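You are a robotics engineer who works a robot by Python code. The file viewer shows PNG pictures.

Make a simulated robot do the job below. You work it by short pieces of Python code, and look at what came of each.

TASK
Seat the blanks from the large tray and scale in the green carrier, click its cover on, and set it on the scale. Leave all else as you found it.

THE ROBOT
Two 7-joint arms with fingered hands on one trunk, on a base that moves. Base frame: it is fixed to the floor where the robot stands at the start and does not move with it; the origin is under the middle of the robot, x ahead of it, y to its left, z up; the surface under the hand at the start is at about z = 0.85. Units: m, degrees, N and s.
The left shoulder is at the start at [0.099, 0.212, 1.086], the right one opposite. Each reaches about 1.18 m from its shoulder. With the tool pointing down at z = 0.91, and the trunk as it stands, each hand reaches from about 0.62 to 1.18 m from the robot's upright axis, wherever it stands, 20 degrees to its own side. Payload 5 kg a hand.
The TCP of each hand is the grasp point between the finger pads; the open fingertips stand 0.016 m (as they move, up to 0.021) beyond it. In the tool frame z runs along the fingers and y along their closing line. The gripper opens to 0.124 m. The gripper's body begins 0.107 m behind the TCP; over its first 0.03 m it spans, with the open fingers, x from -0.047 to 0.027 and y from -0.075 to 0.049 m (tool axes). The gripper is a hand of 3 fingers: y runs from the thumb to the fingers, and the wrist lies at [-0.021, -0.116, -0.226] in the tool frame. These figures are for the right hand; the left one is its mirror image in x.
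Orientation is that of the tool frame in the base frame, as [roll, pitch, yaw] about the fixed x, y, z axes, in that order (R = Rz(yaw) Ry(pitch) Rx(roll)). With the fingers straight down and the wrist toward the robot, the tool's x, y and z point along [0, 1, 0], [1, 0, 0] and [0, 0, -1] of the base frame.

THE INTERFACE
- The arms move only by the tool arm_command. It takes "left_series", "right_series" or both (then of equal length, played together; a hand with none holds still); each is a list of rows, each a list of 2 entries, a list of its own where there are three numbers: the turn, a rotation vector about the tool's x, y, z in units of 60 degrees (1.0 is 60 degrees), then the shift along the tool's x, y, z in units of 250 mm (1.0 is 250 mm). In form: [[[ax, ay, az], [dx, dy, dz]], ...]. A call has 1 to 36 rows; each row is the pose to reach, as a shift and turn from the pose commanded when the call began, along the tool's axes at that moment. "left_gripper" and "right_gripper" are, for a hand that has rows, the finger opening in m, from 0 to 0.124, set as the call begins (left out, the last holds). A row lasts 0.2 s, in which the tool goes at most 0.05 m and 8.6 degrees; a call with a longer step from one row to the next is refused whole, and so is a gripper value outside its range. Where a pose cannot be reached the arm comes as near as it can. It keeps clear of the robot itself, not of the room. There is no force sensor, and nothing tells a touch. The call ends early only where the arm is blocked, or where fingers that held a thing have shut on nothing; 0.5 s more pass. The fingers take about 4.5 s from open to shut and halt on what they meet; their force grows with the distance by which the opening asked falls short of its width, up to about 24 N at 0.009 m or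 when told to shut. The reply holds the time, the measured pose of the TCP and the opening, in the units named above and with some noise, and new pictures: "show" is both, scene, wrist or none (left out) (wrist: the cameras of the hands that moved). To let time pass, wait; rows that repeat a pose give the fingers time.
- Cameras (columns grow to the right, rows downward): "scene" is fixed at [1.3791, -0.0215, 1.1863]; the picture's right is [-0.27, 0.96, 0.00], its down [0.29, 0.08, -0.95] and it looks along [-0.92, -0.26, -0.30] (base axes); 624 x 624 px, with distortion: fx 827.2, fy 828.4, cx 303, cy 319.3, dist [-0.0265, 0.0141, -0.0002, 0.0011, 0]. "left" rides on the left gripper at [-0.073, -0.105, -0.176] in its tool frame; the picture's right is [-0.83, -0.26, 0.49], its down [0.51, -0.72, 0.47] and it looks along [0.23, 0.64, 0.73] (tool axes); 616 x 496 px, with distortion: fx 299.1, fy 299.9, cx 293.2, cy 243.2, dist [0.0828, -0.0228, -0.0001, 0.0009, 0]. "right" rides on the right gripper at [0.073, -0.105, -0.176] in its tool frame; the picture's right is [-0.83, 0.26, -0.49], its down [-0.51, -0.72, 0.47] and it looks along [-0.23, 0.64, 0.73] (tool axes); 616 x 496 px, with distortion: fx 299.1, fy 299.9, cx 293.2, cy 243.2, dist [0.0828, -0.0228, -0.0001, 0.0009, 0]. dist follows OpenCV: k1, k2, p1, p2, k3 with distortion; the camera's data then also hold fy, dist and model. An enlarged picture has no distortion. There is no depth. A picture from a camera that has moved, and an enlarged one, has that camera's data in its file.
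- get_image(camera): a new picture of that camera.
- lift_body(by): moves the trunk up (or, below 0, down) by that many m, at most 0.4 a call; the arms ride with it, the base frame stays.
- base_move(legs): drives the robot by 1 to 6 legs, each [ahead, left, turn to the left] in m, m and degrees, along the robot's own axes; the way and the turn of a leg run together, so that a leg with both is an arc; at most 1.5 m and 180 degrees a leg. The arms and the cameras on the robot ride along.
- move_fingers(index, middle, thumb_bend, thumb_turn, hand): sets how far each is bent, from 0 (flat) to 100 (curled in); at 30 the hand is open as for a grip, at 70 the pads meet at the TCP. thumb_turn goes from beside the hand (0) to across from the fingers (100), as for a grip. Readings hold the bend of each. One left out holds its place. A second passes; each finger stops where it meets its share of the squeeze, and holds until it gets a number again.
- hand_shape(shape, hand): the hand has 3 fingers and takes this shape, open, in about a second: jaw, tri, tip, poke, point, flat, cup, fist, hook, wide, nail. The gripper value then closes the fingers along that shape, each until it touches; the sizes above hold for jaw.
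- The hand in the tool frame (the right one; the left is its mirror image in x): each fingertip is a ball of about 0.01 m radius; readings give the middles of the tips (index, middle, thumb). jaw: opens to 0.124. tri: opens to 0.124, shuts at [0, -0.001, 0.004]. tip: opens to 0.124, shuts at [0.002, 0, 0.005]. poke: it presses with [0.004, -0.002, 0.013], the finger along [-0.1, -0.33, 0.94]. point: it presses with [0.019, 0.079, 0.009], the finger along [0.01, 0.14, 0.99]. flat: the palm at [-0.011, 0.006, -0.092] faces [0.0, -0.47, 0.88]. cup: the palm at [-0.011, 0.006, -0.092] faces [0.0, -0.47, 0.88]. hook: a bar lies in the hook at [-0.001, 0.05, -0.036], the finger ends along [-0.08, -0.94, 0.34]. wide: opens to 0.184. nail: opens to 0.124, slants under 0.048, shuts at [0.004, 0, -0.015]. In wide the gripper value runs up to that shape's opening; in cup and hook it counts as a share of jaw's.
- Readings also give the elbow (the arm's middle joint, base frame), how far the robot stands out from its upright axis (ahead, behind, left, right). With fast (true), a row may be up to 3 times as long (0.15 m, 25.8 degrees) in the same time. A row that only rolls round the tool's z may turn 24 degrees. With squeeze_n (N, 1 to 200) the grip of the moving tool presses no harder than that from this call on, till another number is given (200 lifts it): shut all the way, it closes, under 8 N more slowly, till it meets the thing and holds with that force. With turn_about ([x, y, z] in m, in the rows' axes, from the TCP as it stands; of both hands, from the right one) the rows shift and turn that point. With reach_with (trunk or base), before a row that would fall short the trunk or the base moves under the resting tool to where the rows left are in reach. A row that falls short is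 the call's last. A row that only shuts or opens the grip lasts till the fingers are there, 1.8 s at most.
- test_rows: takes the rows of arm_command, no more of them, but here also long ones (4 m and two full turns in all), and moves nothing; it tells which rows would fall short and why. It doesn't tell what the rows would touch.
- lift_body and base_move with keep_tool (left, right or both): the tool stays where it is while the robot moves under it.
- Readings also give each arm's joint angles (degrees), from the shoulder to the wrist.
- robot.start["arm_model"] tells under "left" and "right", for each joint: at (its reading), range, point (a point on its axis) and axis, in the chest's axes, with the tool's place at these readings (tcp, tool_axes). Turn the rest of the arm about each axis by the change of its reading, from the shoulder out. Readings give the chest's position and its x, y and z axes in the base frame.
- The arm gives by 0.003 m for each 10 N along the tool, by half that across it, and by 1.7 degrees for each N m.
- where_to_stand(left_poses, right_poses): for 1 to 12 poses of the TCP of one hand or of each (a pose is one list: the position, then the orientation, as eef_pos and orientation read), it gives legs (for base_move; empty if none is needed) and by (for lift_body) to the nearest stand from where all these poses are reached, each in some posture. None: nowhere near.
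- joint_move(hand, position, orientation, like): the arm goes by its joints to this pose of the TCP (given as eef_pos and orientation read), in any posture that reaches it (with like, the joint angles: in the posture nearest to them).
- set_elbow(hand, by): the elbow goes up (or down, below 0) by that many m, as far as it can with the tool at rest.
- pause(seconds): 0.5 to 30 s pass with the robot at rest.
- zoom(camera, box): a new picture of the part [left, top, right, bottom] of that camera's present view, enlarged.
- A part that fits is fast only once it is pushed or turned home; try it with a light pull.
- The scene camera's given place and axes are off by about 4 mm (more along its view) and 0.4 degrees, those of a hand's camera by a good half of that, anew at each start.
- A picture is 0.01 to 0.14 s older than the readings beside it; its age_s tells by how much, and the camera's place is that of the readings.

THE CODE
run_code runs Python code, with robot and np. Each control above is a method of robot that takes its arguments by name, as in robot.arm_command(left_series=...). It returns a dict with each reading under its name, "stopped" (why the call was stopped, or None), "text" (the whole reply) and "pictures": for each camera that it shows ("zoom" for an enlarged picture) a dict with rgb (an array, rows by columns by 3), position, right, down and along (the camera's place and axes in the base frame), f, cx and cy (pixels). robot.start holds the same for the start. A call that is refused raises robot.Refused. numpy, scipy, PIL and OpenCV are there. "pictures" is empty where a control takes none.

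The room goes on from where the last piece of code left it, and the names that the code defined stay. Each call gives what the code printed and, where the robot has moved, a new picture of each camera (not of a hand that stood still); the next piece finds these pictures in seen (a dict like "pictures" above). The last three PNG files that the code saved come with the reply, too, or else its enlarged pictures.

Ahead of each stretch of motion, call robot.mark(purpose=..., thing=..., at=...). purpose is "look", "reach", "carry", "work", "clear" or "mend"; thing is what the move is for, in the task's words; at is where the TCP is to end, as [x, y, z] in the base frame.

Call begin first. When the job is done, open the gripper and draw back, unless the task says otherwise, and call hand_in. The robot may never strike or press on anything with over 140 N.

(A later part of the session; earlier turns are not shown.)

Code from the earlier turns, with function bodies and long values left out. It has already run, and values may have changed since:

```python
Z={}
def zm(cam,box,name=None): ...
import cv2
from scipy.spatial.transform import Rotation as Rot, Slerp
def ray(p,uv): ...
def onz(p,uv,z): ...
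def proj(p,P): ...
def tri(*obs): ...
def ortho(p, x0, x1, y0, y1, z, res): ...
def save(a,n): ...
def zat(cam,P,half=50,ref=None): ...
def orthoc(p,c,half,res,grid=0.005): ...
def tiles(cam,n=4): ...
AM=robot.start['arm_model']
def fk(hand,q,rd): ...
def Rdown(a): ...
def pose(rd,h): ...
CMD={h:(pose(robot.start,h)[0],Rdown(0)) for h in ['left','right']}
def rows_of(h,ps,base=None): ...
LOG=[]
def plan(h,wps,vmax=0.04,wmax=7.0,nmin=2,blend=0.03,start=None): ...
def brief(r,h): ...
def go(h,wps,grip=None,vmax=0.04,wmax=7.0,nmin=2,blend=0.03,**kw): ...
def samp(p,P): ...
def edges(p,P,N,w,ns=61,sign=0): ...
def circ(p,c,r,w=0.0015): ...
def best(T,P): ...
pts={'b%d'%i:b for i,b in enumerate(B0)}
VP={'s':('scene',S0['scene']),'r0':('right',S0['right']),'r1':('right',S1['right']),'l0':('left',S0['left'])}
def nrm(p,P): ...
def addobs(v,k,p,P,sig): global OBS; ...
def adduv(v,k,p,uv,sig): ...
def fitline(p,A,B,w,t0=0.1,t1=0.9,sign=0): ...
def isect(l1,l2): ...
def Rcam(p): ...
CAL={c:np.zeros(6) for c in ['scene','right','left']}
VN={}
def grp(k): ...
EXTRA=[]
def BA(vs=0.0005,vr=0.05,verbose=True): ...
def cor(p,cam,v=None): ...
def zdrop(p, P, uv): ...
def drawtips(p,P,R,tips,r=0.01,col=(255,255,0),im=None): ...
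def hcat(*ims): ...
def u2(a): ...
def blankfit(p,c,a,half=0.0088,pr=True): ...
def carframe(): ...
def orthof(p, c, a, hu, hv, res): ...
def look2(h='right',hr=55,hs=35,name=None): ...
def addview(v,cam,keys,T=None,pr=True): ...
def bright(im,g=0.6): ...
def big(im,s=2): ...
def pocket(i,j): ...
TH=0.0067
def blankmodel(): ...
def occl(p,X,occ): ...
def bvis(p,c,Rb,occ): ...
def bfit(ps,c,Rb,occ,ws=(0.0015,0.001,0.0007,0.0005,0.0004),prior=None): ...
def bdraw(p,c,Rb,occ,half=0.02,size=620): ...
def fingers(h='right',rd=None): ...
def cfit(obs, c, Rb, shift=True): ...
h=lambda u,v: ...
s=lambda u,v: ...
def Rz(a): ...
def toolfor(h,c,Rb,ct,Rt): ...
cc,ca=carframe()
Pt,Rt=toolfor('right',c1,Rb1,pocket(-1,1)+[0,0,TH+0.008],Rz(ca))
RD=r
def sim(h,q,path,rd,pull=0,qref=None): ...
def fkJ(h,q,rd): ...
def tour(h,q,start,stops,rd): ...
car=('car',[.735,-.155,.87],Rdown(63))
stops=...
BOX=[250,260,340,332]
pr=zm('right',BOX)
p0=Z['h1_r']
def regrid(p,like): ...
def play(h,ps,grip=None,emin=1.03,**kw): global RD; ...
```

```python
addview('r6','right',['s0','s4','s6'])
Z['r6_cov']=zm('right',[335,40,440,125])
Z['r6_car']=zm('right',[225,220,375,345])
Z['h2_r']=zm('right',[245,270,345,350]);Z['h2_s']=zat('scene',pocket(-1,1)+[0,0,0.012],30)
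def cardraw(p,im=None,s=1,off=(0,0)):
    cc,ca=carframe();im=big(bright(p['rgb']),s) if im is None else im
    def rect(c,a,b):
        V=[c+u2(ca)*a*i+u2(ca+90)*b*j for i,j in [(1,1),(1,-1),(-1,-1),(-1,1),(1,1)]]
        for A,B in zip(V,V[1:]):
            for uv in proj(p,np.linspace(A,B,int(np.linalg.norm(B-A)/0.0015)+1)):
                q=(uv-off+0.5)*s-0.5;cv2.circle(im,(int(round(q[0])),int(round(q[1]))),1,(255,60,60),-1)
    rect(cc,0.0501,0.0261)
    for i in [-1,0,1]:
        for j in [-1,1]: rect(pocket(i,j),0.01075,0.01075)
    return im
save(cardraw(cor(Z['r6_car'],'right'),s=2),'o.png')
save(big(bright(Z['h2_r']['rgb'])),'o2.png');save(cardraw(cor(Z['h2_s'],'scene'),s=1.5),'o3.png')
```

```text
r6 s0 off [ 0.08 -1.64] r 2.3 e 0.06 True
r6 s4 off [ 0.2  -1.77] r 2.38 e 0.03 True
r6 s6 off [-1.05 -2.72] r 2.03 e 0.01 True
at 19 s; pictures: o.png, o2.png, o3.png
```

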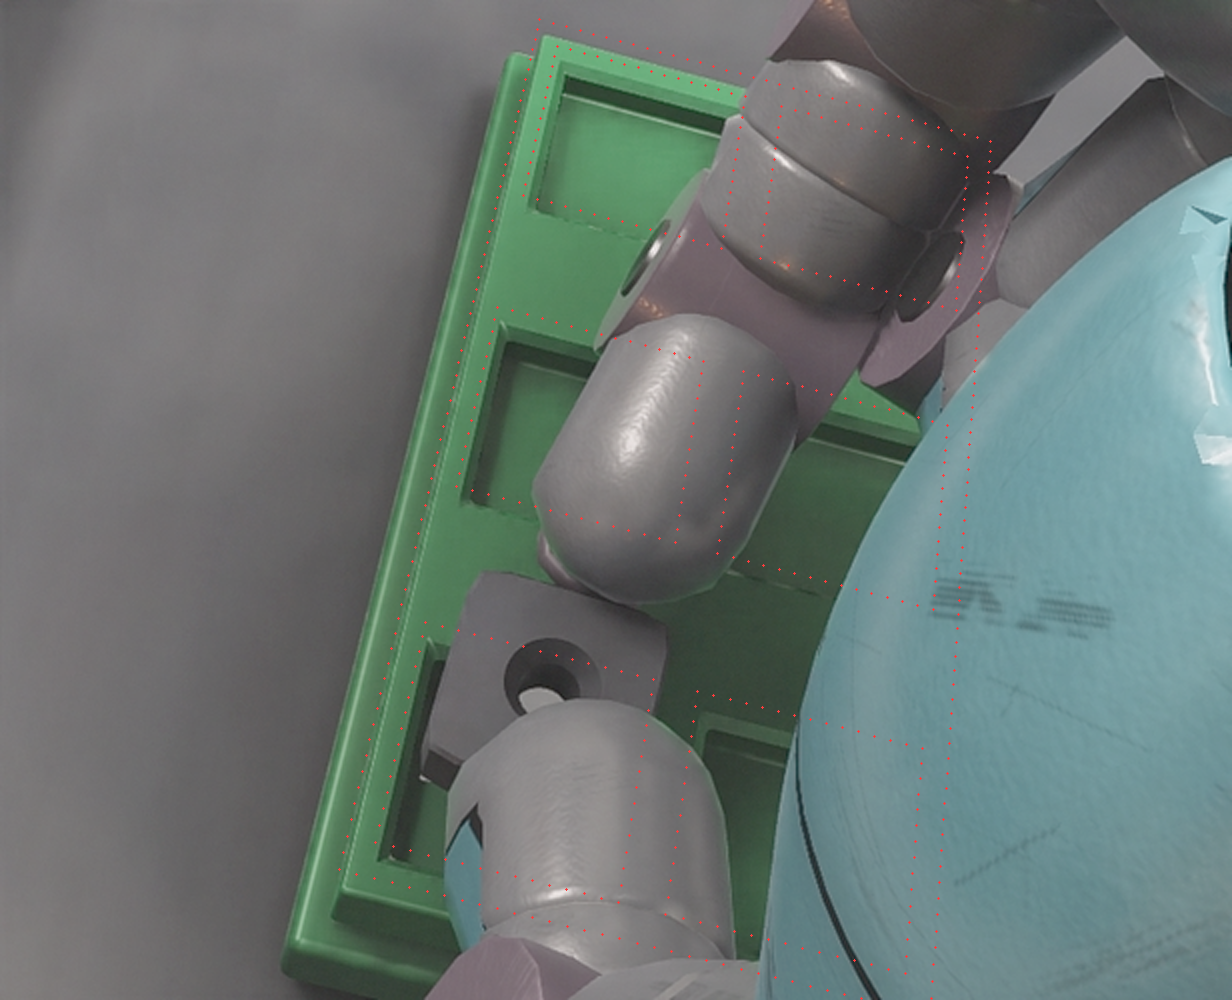

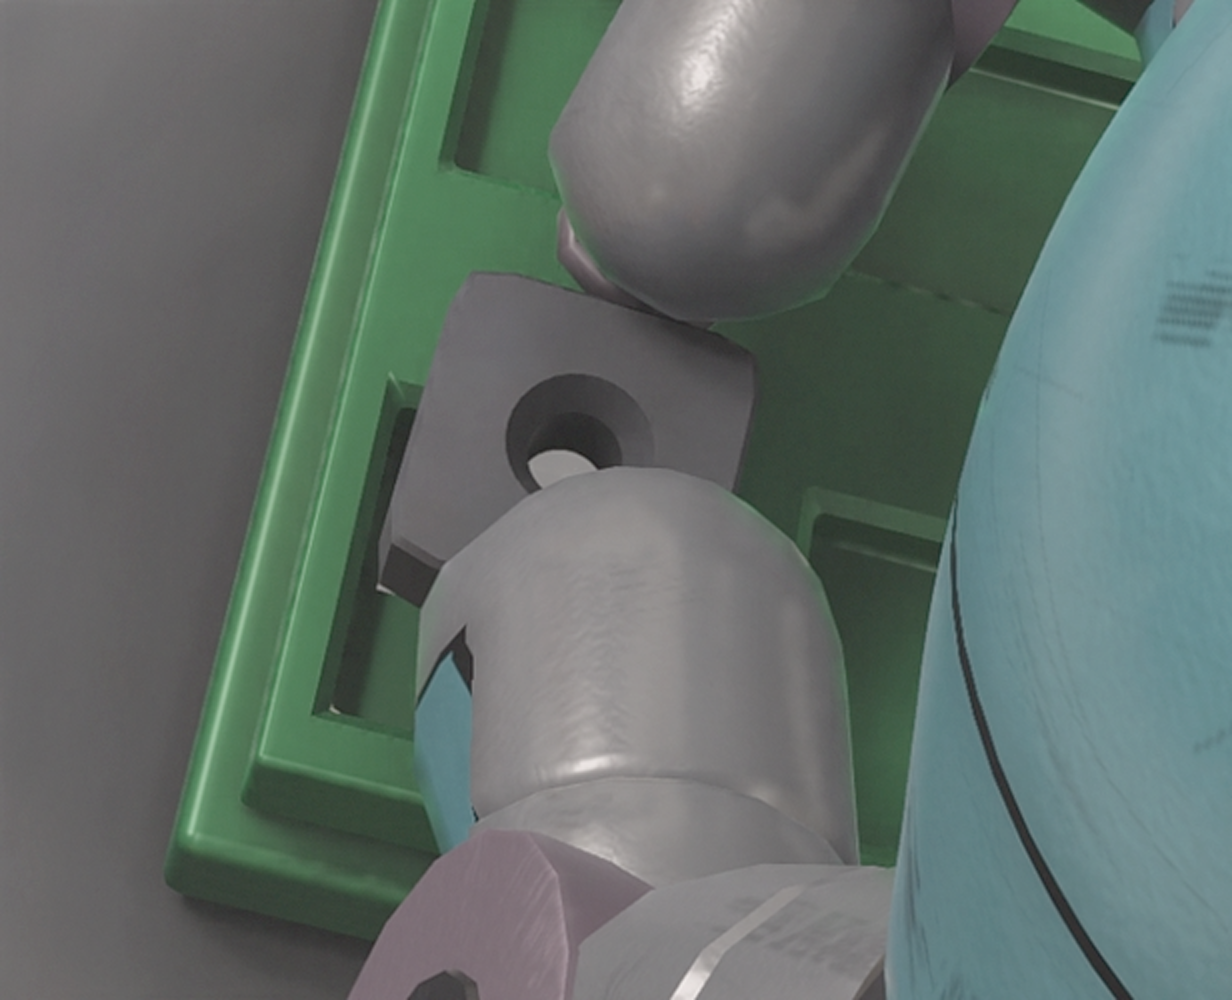

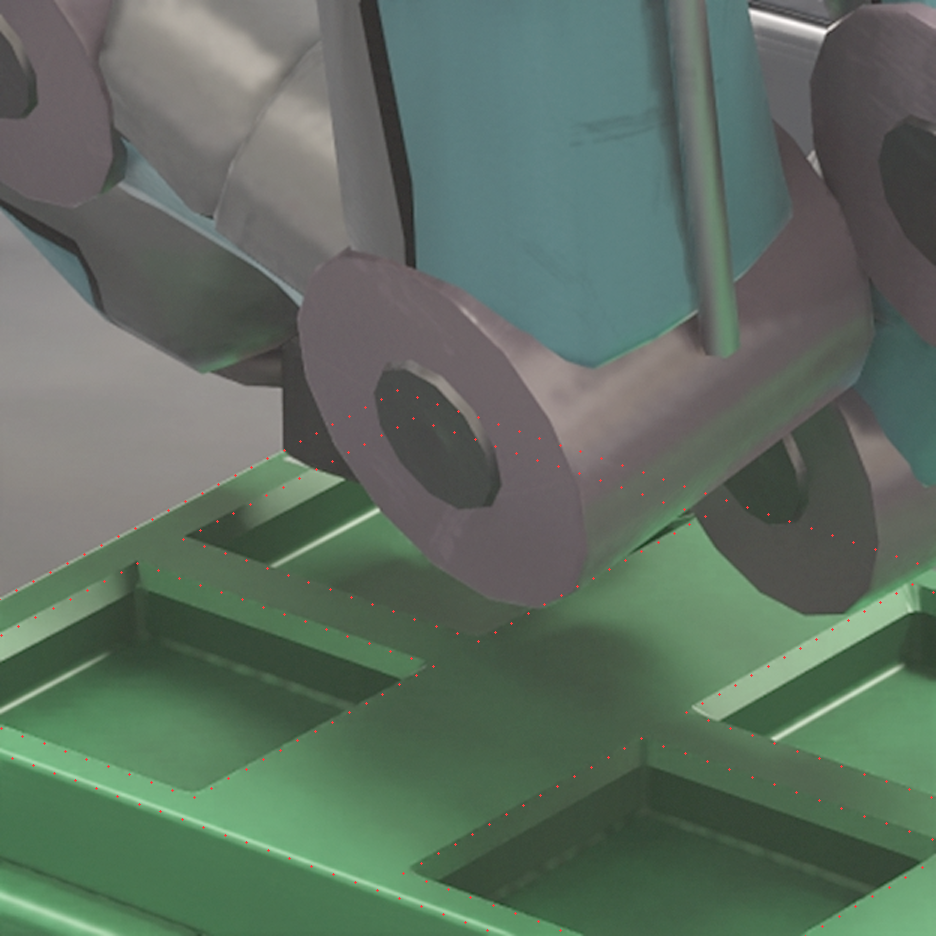

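```python
COBS=[]
def pk(i,j,a,b): return (0.0362*i+0.01075*a,0.01285*j+0.01075*b)
def sc_(uv,s): return (np.array(uv,float)+0.5)/s-0.5
def addcar(v,p,picks,s=2):
    for loc,uv in picks:
        o,d=ray(p,sc_(uv,s));COBS.append((v,loc,nrm(p,o+d)))
def carres(T,P):
    c=np.mean([P['c'+k] for k in 'ABCD'],0);d=P['cC']+P['cD']-P['cA']-P['cB'];L=np.linalg.norm(d)/2/0.1001;d/=np.linalg.norm(d);n=np.array([-d[1],d[0],0]);r=[]
    for v,loc,xy in COBS:
        Q=T[v][1].T@(c+(d*loc[0]+n*loc[1])*L-T[v][0]);r+=list((Q[:2]/Q[2]-xy)/0.0008)
    return r
EXTRA[:]=[carres]
addcar('r6',Z['r6_car'],[((.05,.026),(543,36)),((-.05,.026),(342,891)),(pk(-1,1,-1,1),(378,860)),(pk(-1,1,1,1),(428,639)),(pk(-1,-1,1,1),(700,711)),(pk(0,1,1,1),(499,322)),(pk(0,1,-1,1),(461,503))])
BA(0.001,0.08)
ps=[cor(Z['h2_r'],'right','r6'),cor(Z['h2_s'],'scene')]
obs=[(ps[0],k,sc_(uv,2)) for k,uv in [((1,1,0),(473,273)),((1,-1,0),(754,355)),((-1,1,0),(394,541)),((-1,1,1),(381,583)),((0,0,0),(580,441))]]+[(ps[1],k,sc_(uv,1.5)) for k,uv in [((-1,-1,1),(284,449)),((-1,-1,0),(283,345))]]
cc,ca=carframe()
c1,Rb1=cfit(obs,pocket(-1,1)+[0,0,0.015],Rz(ca))
def report(c,Rb,ij):
    cc,ca=carframe();P,R=CMD['right']
    print('bottom centre vs pocket (u,v,z) mm',np.round(Rz(ca).T@(c+Rb@[0,0,-TH]-pocket(*ij))*1e3,2),'rpy',np.round(Rot.from_matrix(Rz(ca).T@Rb).as_euler('xyz',degrees=True),1),'in tool',np.round(R.T@(c-P)*1e3,1))
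report(c1,Rb1,(-1,1))
save(hcat(*[bdraw(p,c1,Rb1,fingers()) for p in ps]),'o.png')
```

```text
cost 29.228118935256624 n 108
scene [-1.03  0.37  7.33] [-0.606  0.163  0.39 ]
right [-0.07 -0.42  0.09] [ 0.225  0.265 -0.132]
left [-0.14  0.04  0.27] [-0.009 -0.02  -0.005]
r0 [-0.53 -0.67  0.11] [0.017 0.    0.08 ]
r1 [ 0.6   0.28 -0.13] [ 0.025  0.077 -0.039]
l0 [-0.05  0.01  0.03] [-0.001 -0.003 -0.001]
r2 [ 0.72 -0.1  -0.69] [-0.009  0.026  0.03 ]
r3 [-0.87  0.48  0.44] [-0.001 -0.025 -0.015]
r4 [0.07 0.35 0.54] [ 0.03  -0.023 -0.048]
r5 [-0.33  0.14 -0.3 ] [-0.015  0.027 -0.002]
r6 [ 0.31 -0.66  0.04] [-0.013 -0.041 -0.022]
b0 [ 0.606  -0.4268  0.8742] [1.2 1.3 1.7]
b1 [ 0.5926 -0.4685  0.8742] [1.2 1.4 1.7]
b2 [ 0.6791 -0.5093  0.8742] [1.4 1.5 1.7]
b3 [ 0.6639 -0.6892  0.8742] [1.6 2.1 1.7]
b4 [ 0.5485 -0.665   0.8742] [1.4 2.  1.7]
cA [ 0.7392 -0.209   0.8658] [1.4 1.1 1.8]
cB [ 0.6917 -0.1879  0.8658] [1.3 1.  1.8]
cC [ 0.7329 -0.097   0.8658] [1.4 1.1 1.8]
cD [ 0.7806 -0.1182  0.8658] [1.5 1.1 1.8]
s0 [ 0.5937 -0.2032  0.8705] [1.1 1.  1.8]
s1 [ 0.5172 -0.3994  0.8705] [1.1 1.2 1.8]
s2 [ 0.9352 -0.2577  0.8705] [2.  1.3 1.8]
s3 [ 0.8595 -0.4523  0.8705] [1.8 1.5 1.8]
s4 [ 0.6703 -0.0068  0.8705] [1.3 1.2 1.8]
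s5 [ 0.4396 -0.596   0.8705] [1.8 1.9 1.8]
s6 [ 1.0112 -0.0632  0.8705] [2.3 1.4 1.8]
[('r1', 's2', array([-1.2, -2.3]))]
res [-0.16 -0.14  0.16 -0.07 -0.04 -0.16 -0.09  0.14  0.02  0.02 -0.18  0.05 -0.03  0.05]
bottom centre vs pocket (u,v,z) mm [ 3.25 -0.01  5.85] rpy [-2.4 -1.1 -3.3] in tool [ 4.7 -1.3 -6.6]
at 19 s; pictures: o.png
```

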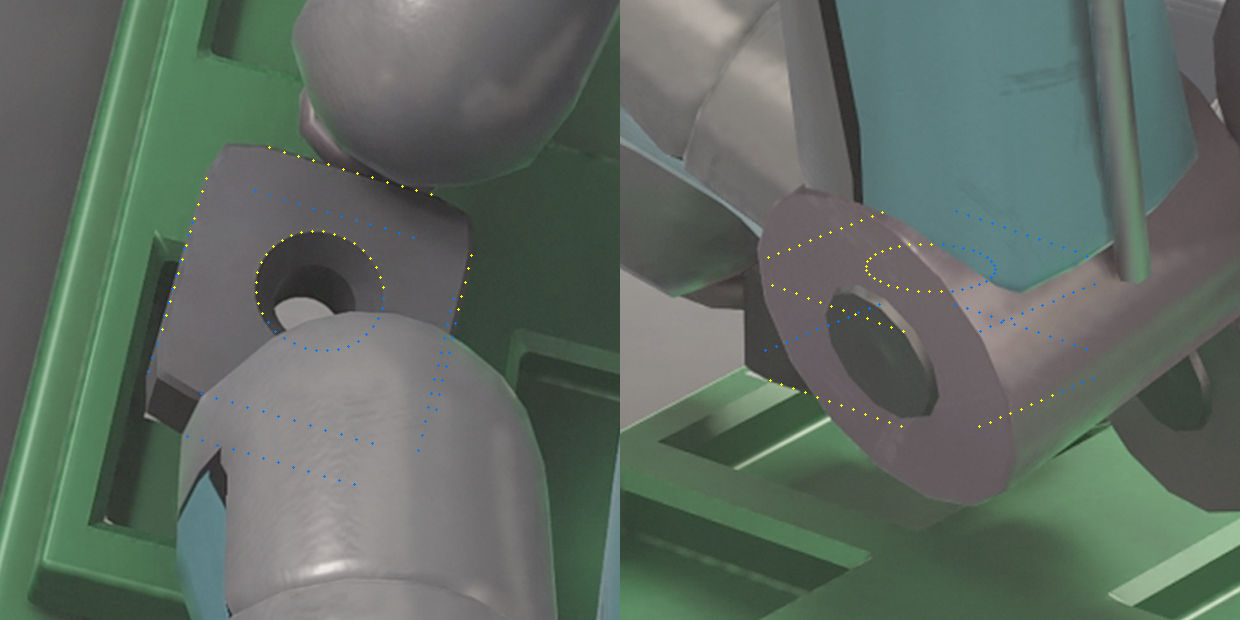

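```python
P,R=CMD['right']
o,d=ray(ps[1],sc_((520,605),1.5))
for x in [-0.022,-0.027,-0.032]:
    t=(x-R[:,0]@(o-P))/(R[:,0]@d);X=o+t*d;print(x,X,R.T@(X-P))
Rg=Rz(ca)@Rot.from_euler('xyz',[-2,-0.5,-0.3],degrees=True).as_matrix()
def tgt(z,ij,Rg=None,c=None,Rb=None,du=(0,0)):
    cc,ca=carframe();Rg=Rz(ca) if Rg is None else Rg
    return toolfor('right',c1 if c is None else c,Rb1 if Rb is None else Rb,pocket(*ij)+[0,0,z]+Rg@[0,0,TH]+Rz(ca)@[du[0],du[1],0],Rg)
ps2=[tgt(z,(-1,1),Rg) for z in [0.004,0.0015,-0.0008,-0.0018]]
robot.mark(purpose='carry',thing='first blank into its pocket',at=list(map(float,ps2[-1][0])))
r=play('right',ps2)
Z['h3_r']=zm('right',[245,270,345,350]);Z['h3_s']=zat('scene',pocket(-1,1)+[0,0,0.008],30)
save(hcat(bright(Z['h3_r']['rgb']),bright(Z['h3_s']['rgb'])),'o.png')
```

```text
-0.022 [ 0.7507 -0.1667  0.8814] [-0.022   0.0284 -0.019 ]
-0.027 [ 0.7596 -0.1647  0.8857] [-0.027   0.0346 -0.0254]
-0.032 [ 0.7686 -0.1626  0.8901] [-0.032   0.0408 -0.0317]
t 20.0 stop None | right [0.7124, -0.1807, 0.8633] [-178.2, -18.4, 152.3] grip 0.0105 bend [74.0, 99.0, 50.0, 100.0] 
  tips [[0.0056, 0.0143, -0.0136], [-0.0132, -0.0022, -0.0684], [0.0032, -0.0188, -0.0162]] 
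  q [138.6, 55.2, -108.6, 98.8, 128.3, -55.2, -27.2] elbow [0.3944, -0.586, 1.1376] cmd [ 0.7118 -0.1807  0.8629] chest [0.0826, 0.0005, 1.0982]
  rows 4 pred q [ 138.9   55.2 -109.    98.8  128.7  -55.1  -27.4]
at 20 s; pictures: scene, right, o.png
```

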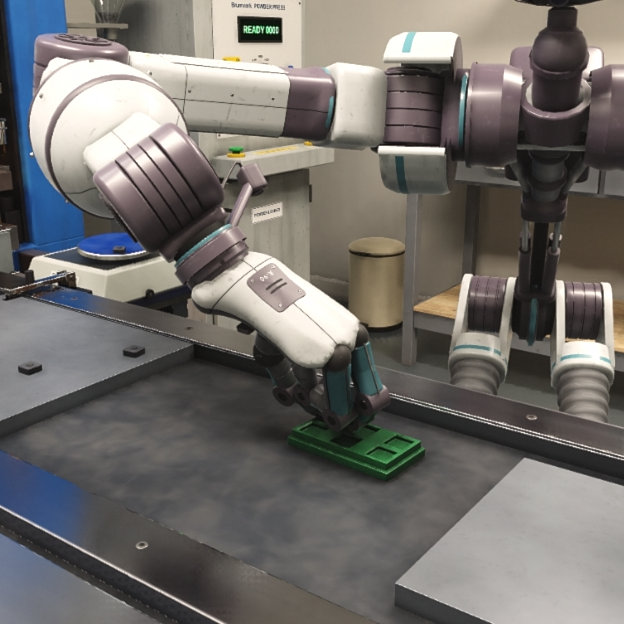

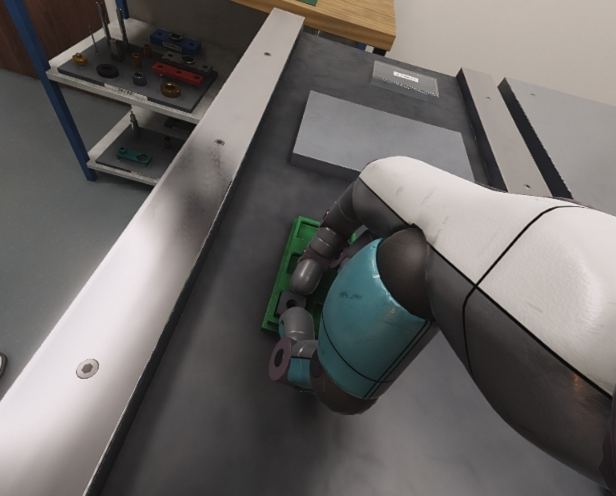

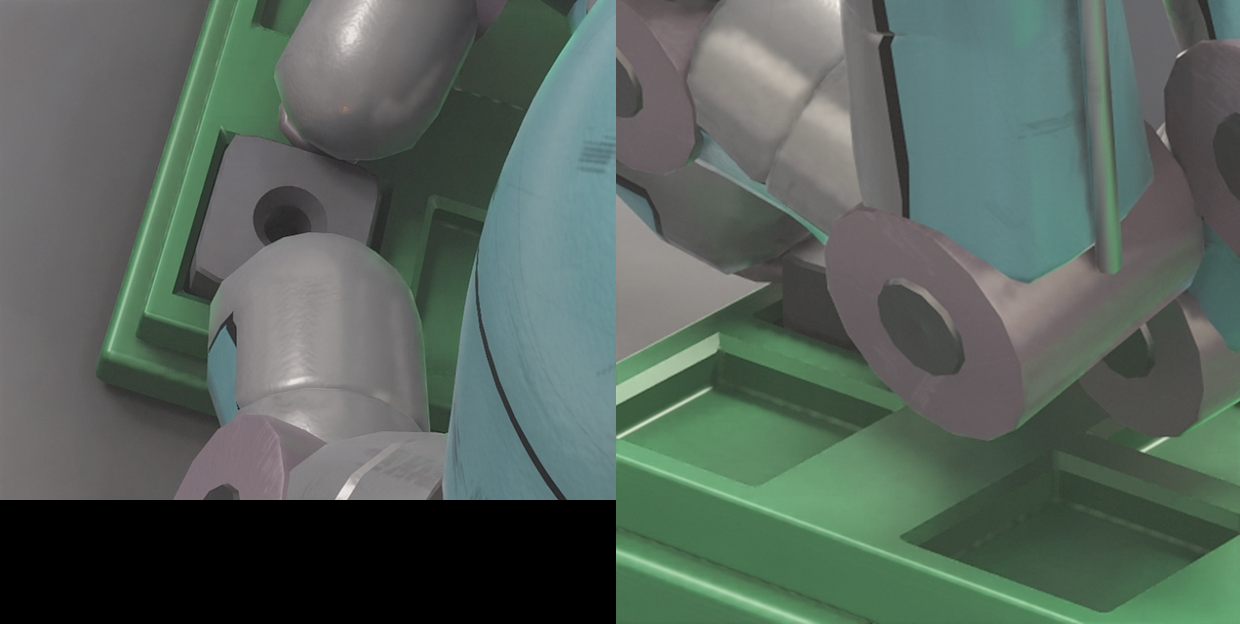

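```python
def Rg_(a,t=-4.5): return Rdown(a)@Rot.from_euler('x',t,degrees=True).as_matrix()
MID=np.array([0.004,-0.0018,-0.0045])   # nail-level point between the nails
def gpose(c,a,hgt,t=-4.5):
    R=Rg_(a,t);return np.array([c[0],c[1],c[2]-TH+hgt])-R@MID,R
P,R=CMD['right']
robot.mark(purpose='clear',thing='first blank in its pocket',at=list(map(float,P+[0,0,0.03])))
r=play('right',[(P,R)],grip=0.026)
Pg,Rg=gpose(pts['b0'],77,0.011)
robot.mark(purpose='reach',thing='second blank on the large tray',at=list(map(float,Pg-[0,0,0.011])))
r=go('right',[(P+[0,0,0.04],R),(Pg+[0,0,0.028],Rg),(Pg,Rg)],vmax=0.032,blend=0.03)
_=look2(name='g2')
Z['car1']=zm('scene',[280,375,432,515]);save(Z['car1']['rgb'],'o2.png')
```

```text
t 21.4 stop None | right [0.7123, -0.1808, 0.8635] [-178.2, -18.4, 152.3] grip 0.0261 bend [71.0, 93.0, 50.0, 100.0] 
  tips [[0.0042, 0.0237, -0.014], [-0.013, -0.0047, -0.0585], [0.0028, -0.0241, -0.0166]] 
  q [138.6, 55.2, -108.7, 98.8, 128.3, -55.2, -27.1] elbow [0.3944, -0.586, 1.1376] cmd [ 0.7118 -0.1807  0.8629] chest [0.0825, 0.0006, 1.0982]
  rows 1 pred q [ 138.6   55.3 -108.5   98.9  128.4  -55.3  -27.3]
t 24.5 stop None | right [0.6097, -0.4239, 0.8741] [175.5, -0.1, 166.9] grip 0.0258 bend [71.0, 93.0, 50.0, 100.0] 
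  tips [[0.0042, 0.0237, -0.014], [-0.0137, -0.0044, -0.0572], [0.0028, -0.0241, -0.0166]] 
  q [138.8, 84.9, -103.0, 106.3, 127.3, -67.5, -63.3] elbow [0.177, -0.6842, 1.0943] cmd [ 0.6103 -0.4256  0.8742] chest [0.0828, 0.0005, 1.0971]
  rows 13 pred q [ 141.5   84.8 -106.   106.   127.7  -67.4  -63.9]
cam in tool [ 0.0729 -0.1034 -0.1766] fk [ 0.6099 -0.4234  0.8737]
at 24 s; pictures: scene, right, o.png, o2.png
```

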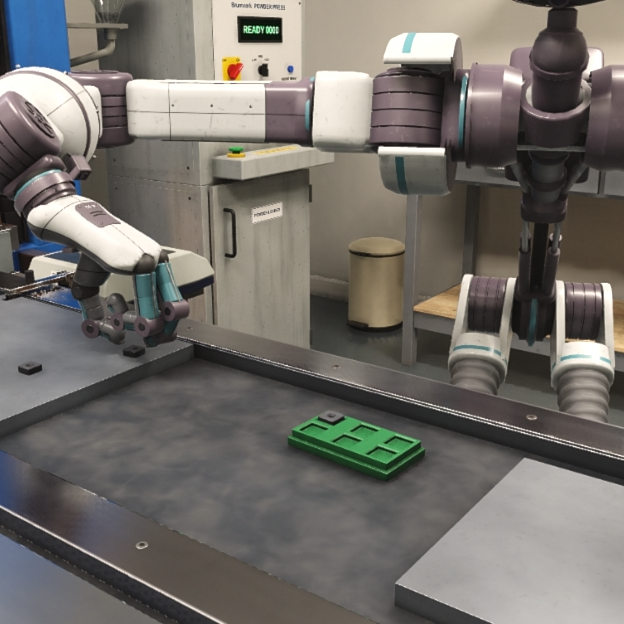

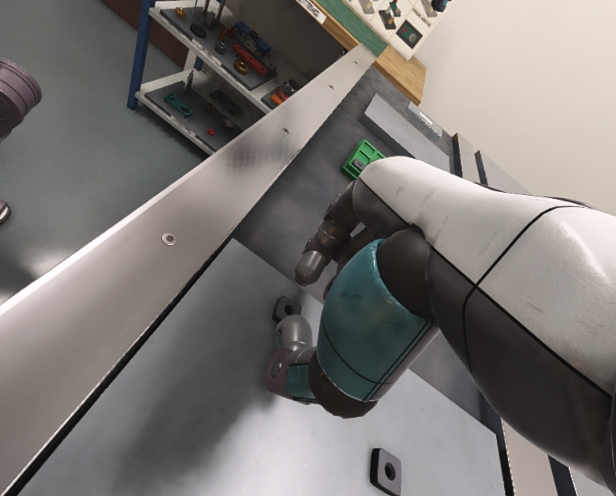

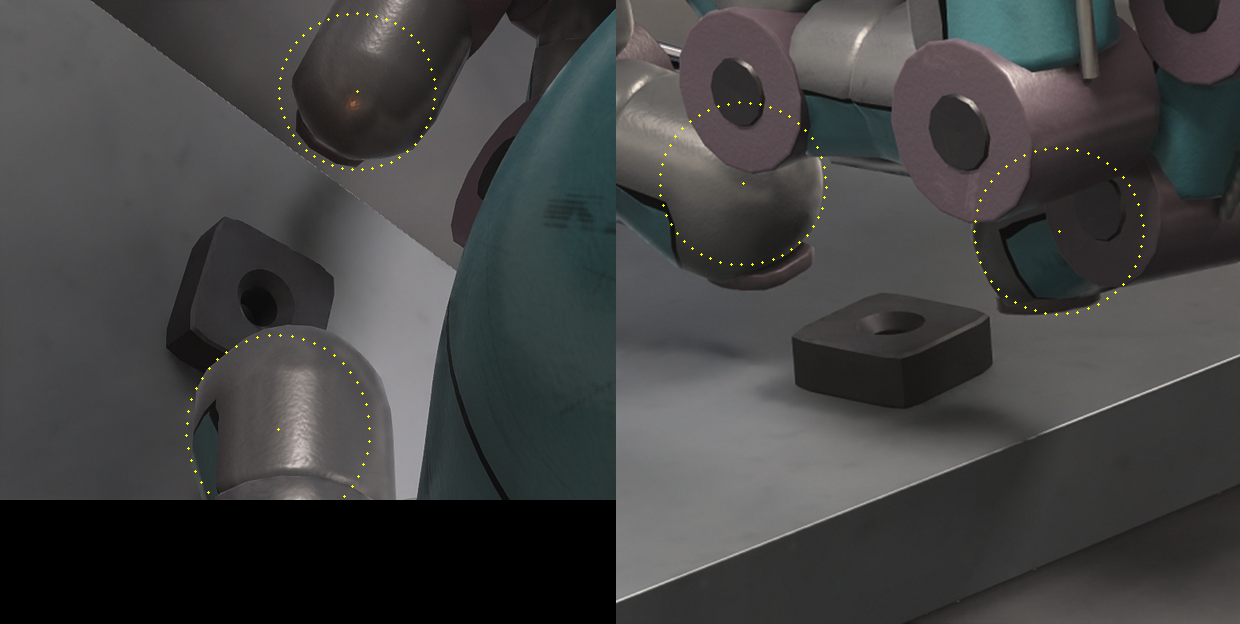

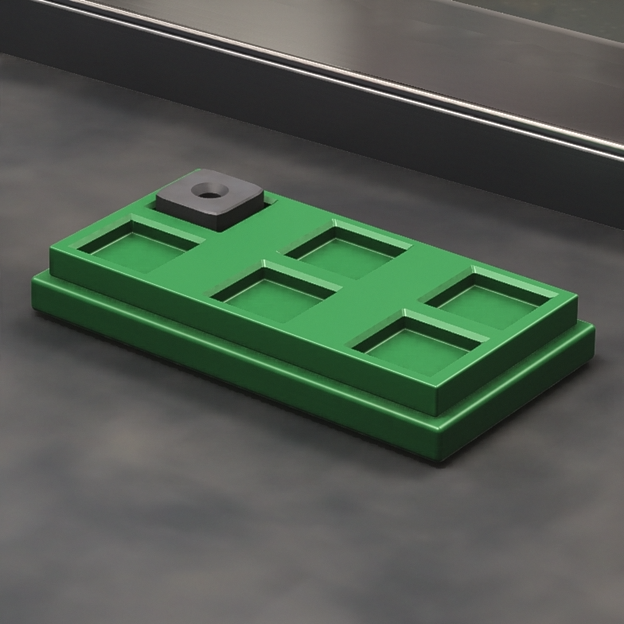

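```python
addview('r7','right',['b0','b2','s1','s0'])
BA(0.001,0.08,verbose=False);print(pts['b0'],VN['r7'][:3])
MOUNT=np.array([0.0735,-0.1047,-0.1762])
def truetcp(v,h='right',cmd=None):
    R=(cmd or CMD[h])[1];p=VP[v][1];return p['position']+Rcam(p)@VN[v][:3]-R@(MOUNT*([1,1,1] if h=='right' else [-1,1,1]))
P,R=CMD['right'];Pt_=truetcp('r7');print('true-cmd',Pt_-P)
p=cor(Z['g2_s'],'scene')
def onplane(p,uv,P0,n):
    o,d=ray(p,uv);return o+d*(n@(P0-o))/(n@d)
for nm,uv,x in [('thumb nail',(803-616,264),0.003),('index nail',(999-616,304),0.0005),('thumb low',(760-616,290),-0.001),('index low',(1035-616,313),-0.001)]:
    X=onplane(p,uv,Pt_+R[:,0]*x,R[:,0]);print(nm,X,'tool',R.T@(X-Pt_),'vs blank',Rz(77).T@(X-pts['b0']))
X,e=tri((cor(Z['g2_r'],'right','r7'),(352,165)),(p,(999-616,304)));print(X,e,R.T@(X-Pt_),Rz(77).T@(X-pts['b0']))
save(hcat(big(bright(Z['g2_r']['rgb'][0:440,130:450])),big(bright(Z['g2_s']['rgb'][60:440,60:520]))),'o.png')
c,rr,e=circ(cor(Z['car1'],'scene'),pocket(-1,1)+[0,0,0.003],0.0042,0.002);print(Rz(ca).T@(c-pocket(-1,1)),rr,e)
```

```text
r7 b0 off [1.44 1.96] r 4.15 e 0.02 True
r7 b2 off [1.39 1.79] r 4.18 e 0.01 True
r7 s1 off [1.26 2.13] r 2.34 e 0.06 True
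r7 s0 off [1.68 3.61] r 2.43 e 0.01 True
[ 0.6056 -0.4256  0.875 ] [-0.0004  0.0003 -0.0004]
true-cmd [-0.0001  0.0024  0.0005]
thumb nail [ 0.6038 -0.4378  0.8809] tool [ 0.003  -0.0151 -0.0074] vs blank [-0.0122 -0.001   0.0058]
index nail [ 0.6135 -0.4068  0.8819] tool [ 0.0005  0.0172 -0.0059] vs blank [ 0.0201 -0.0035  0.0068]
thumb low [ 0.6069 -0.4422  0.8782] tool [-0.001 -0.019 -0.005] vs blank [-0.0159 -0.005   0.0031]
index low [ 0.6165 -0.4007  0.8824] tool [-0.001   0.0239 -0.0058] vs blank [ 0.0268 -0.005   0.0073]
[ 0.6138 -0.4068  0.8819] [9.592981132128813e-05, 9.592981132139453e-05] [ 0.0003  0.0173 -0.0059] [ 0.0202 -0.0037  0.0069]
[-0.0007  0.0004  0.003 ] 0.004135692586933763 0.020694385667631432
at 24 s; pictures: o.png
```

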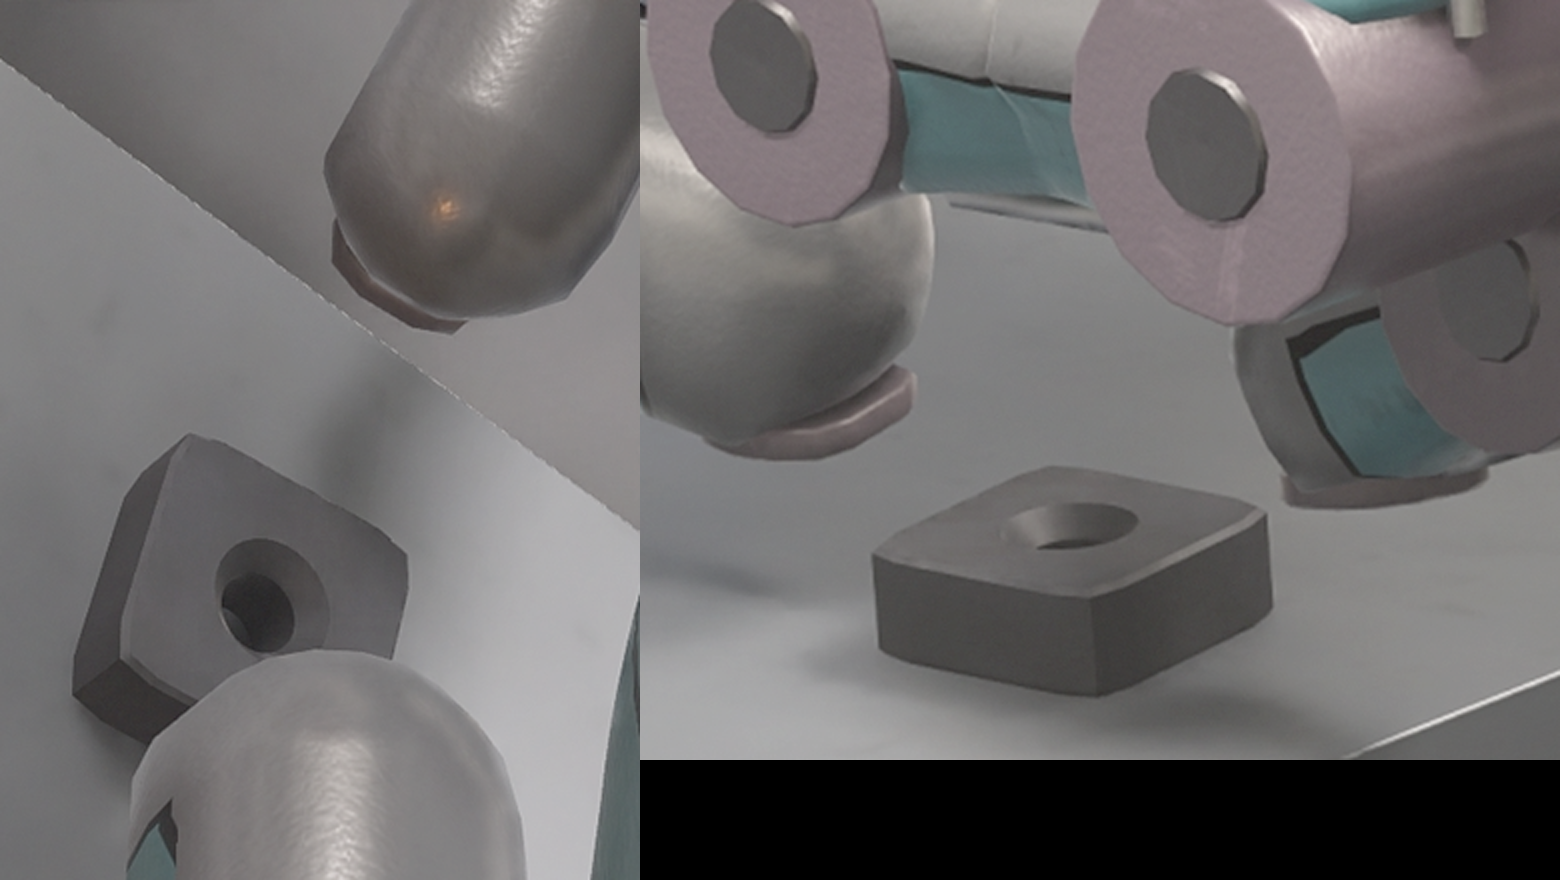

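```python
def graspat(v,c,a,t=-4.5,clear=0.0004):
    # true TCP wanted: thumb nail's lowest point just on the surface, blank centre between the shut nails
    R=Rg_(a-3,t);X=np.array([c[0],c[1],0])-R@np.array([0.0043,-0.0013,-0.0065])
    X[2]=c[2]-TH+clear-(R@np.array([-0.001,-0.019,-0.005]))[2]
    return X-(truetcp(v)-CMD['right'][0]),R
Pg,Rg=graspat('r7',pts['b0'],77);print(Pg,CMD['right'][0])
robot.mark(purpose='reach',thing='second blank on the large tray',at=list(map(float,Pg)))
r=play('right',[(Pg+[0,0,z],Rg) for z in [0.007,0.0025,0]])
r=play('right',[CMD['right']],grip=0,squeeze_n=5)
a=zm('right',[245,270,345,350]);b=zat('scene',pts['b0']+[0,0,0.004],30)
robot.mark(purpose='carry',thing='second blank to the green carrier',at=list(map(float,pocket(-1,-1))))
r=play('right',[(Pg+[0,0,z],Rg) for z in [0.004,0.012,0.019]])
Z['h4_r']=zm('right',[245,270,345,350]);Z['h4_s']=zat('scene',pts['b0']+[0,0,0.023],30)
save(np.vstack([hcat(bright(a['rgb']),bright(b['rgb'][60:560])),hcat(bright(Z['h4_r']['rgb']),bright(Z['h4_s']['rgb'][60:560]))]),'o.png')
```

```text
[ 0.6103 -0.4275  0.8647] [ 0.6103 -0.4256  0.8742]
t 25.3 stop None | right [0.6114, -0.4269, 0.8661] [175.5, -0.3, 163.9] grip 0.0258 bend [71.0, 93.0, 50.0, 100.0] 
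  tips [[0.0042, 0.0237, -0.014], [-0.0137, -0.0044, -0.0572], [0.0028, -0.0241, -0.0166]] 
  q [138.0, 85.7, -103.1, 106.8, 126.1, -65.3, -61.3] elbow [0.1698, -0.6837, 1.0917] cmd [ 0.6103 -0.4275  0.8647] chest [0.0831, 0.0006, 1.0971]
  rows 3 pred q [ 138.4   85.8 -103.5  106.9  126.1  -65.3  -61.5]
t 26.9 stop None | right [0.6111, -0.4267, 0.8665] [175.5, -0.2, 163.9] grip 0.0104 bend [74.0, 96.0, 50.0, 100.0] 
  tips [[0.0061, 0.0137, -0.0132], [-0.0124, -0.005, -0.0628], [0.0031, -0.0189, -0.0161]] 
  q [138.0, 85.7, -103.1, 106.9, 126.1, -65.3, -61.3] elbow [0.1698, -0.6837, 1.0917] cmd [ 0.6103 -0.4275  0.8647] chest [0.0829, 0.0006, 1.0971]
  rows 1 pred q [ 138.    85.8 -103.1  106.9  126.1  -65.3  -61.5]
t 27.9 stop None | right [0.6104, -0.4278, 0.8835] [175.5, -0.2, 163.9] grip 0.01 bend [74.0, 100.0, 50.0, 100.0] 
  tips [[0.0061, 0.0137, -0.0132], [-0.0127, -0.0037, -0.069], [0.0031, -0.0189, -0.0161]] 
  q [138.7, 85.7, -101.5, 106.9, 126.2, -67.0, -60.0] elbow [0.1706, -0.6862, 1.0926] cmd [ 0.6103 -0.4275  0.8837] chest [0.0829, 0.0006, 1.0971]
  rows 3 pred q [ 139.2   85.8 -102.1  106.9  126.3  -67.   -60.2]
at 28 s; pictures: scene, right, o.png
```

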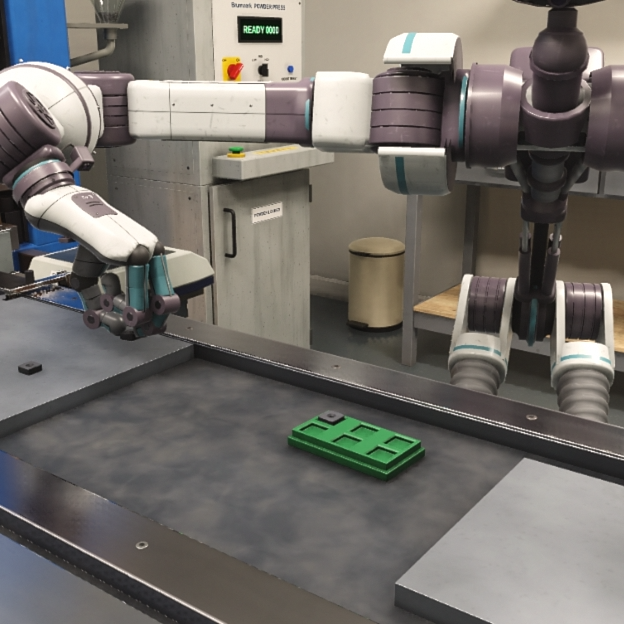

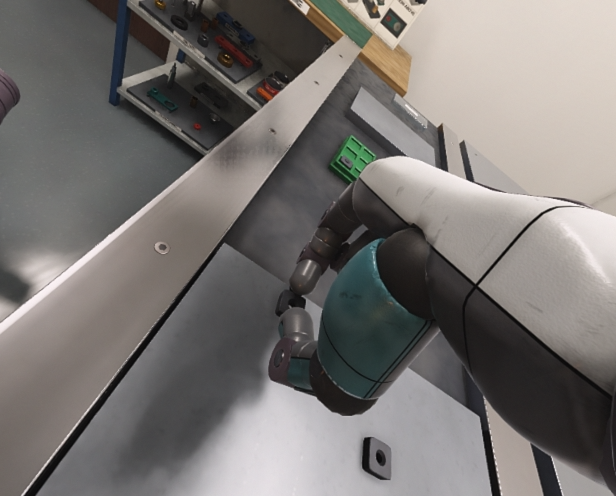

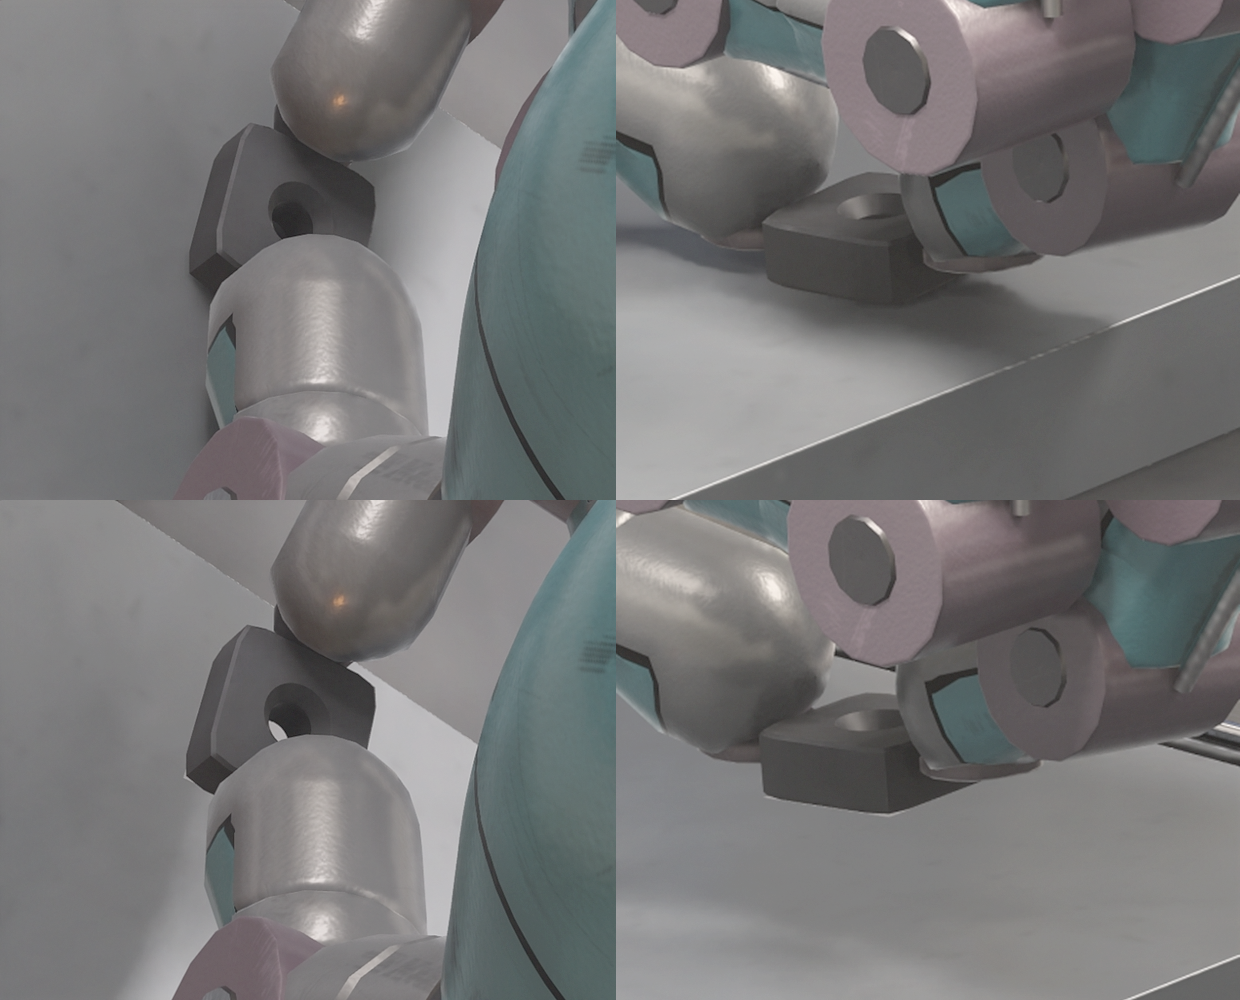

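```python
addview('r8','right',['b2','s1','s0'])
BA(0.001,0.08,verbose=False);print('true-cmd',truetcp('r8')-CMD['right'][0],CAL)
ps=[cor(Z['h4_r'],'right','r8'),cor(Z['h4_s'],'scene')]
obs=[(ps[0],k,np.array(uv)-[0,500]) for k,uv in [((1,1,0),(248,625)),((1,-1,0),(374,687)),((-1,1,0),(212,753)),((-1,1,1),(187,773))]]+[(ps[1],k,np.array(uv)-[616,440]) for k,uv in [((-1,-1,1),(764,796)),((-1,-1,0),(761,737)),((1,-1,0),(886,752)),((1,-1,1),(889,813))]]
c1,Rb1=cfit(obs,pts['b0']+[0,0,0.019],Rz(77));print(c1,Rot.from_matrix(Rb1).as_euler('xyz',degrees=True))
c2,Rb2,e=bfit(ps,c1,Rb1,fingers(),ws=(0.0006,0.0004,0.0004));print(c2,Rot.from_matrix(Rb2).as_euler('xyz',degrees=True),e)
save(hcat(*[bdraw(p,c2,Rb2,fingers()) for p in ps]),'o.png')
cc,ca=carframe();IJ=(0,1)
assert np.linalg.norm(c1-c2)<0.001 and abs(Rot.from_matrix(Rb1).as_euler('xyz',degrees=True)[:2]).max()<8
Pt,Rt=tgt(0.006,IJ)
robot.mark(purpose='carry',thing='second blank to the green carrier',at=list(map(float,Pt-[0,0,0.008])))
r=go('right',[(Pt+[0,0,0.014],Rt),(Pt,Rt)],vmax=0.032,blend=0.02)
def hover(v,ij):
    addview(v,'right',['s0','s4'])
    Z[v+'_car']=zm('right',[205,215,385,360]);Z[v+'_r']=zm('right',[245,270,345,350]);Z[v+'_s']=zat('scene',pocket(*ij)+[0,0,0.008],30)
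    BA(0.001,0.08,verbose=False)
    save(cardraw(cor(Z[v+'_car'],'right',v),s=2),'o2.png')
    save(hcat(big(bright(Z[v+'_r']['rgb'][50:400,120:440])),big(bright(Z[v+'_s']['rgb'][140:490,150:470]))),'o3.png')
hover('r9',IJ)
```

```text
r8 b2 off [-0.04  0.06] r 4.17 e 0.01 True
r8 s1 off [-0.24  0.28] r 2.32 e 0.05 True
r8 s0 off [-0.05  0.89] r 2.4 e 0.01 True
true-cmd [0.0008 0.0011 0.0009] {'scene': array([-0.0001, -0.0002,  0.0093, -0.0103,  0.0026,  0.0064]), 'right': array([-0.0006, -0.0012, -0.0003,  0.0033,  0.0038, -0.0025]), 'left': array([ 0.0001,  0.0002,  0.0001, -0.0003,  0.0002,  0.0002])}
res [-0.   -0.35  0.19 -0.19 -0.09  0.09 -0.2   0.14 -0.02 -0.07 -0.28 -0.07 -0.11  0.21  0.13  0.06]
[ 0.6042 -0.4283  0.8928] [-2.0015 -2.8051 76.3279]
[ 0.6041 -0.4285  0.8929] [-1.9683 -1.7726 76.2594] 0.04263037055224044
t 30.8 stop None | right [0.7287, -0.1474, 0.8704] [178.5, -1.9, 153.3] grip 0.01 bend [74.0, 100.0, 50.0, 100.0] 
  tips [[0.005, 0.0134, -0.0145], [-0.0127, -0.0037, -0.069], [0.0031, -0.0189, -0.0161]] 
  q [143.0, 54.6, -111.0, 107.4, 110.9, -43.6, -19.0] elbow [0.394, -0.5834, 1.1582] cmd [ 0.7292 -0.1478  0.8699] chest [0.0829, -0.0008, 1.0968]
  rows 12 pred q [ 138.9   55.5 -105.7  107.3  108.4  -46.   -17.9]
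r9 s4 off [0.57 0.91] r 2.36 e 0.04 True
at 31 s; pictures: scene, right, o.png, o2.png, o3.png
```

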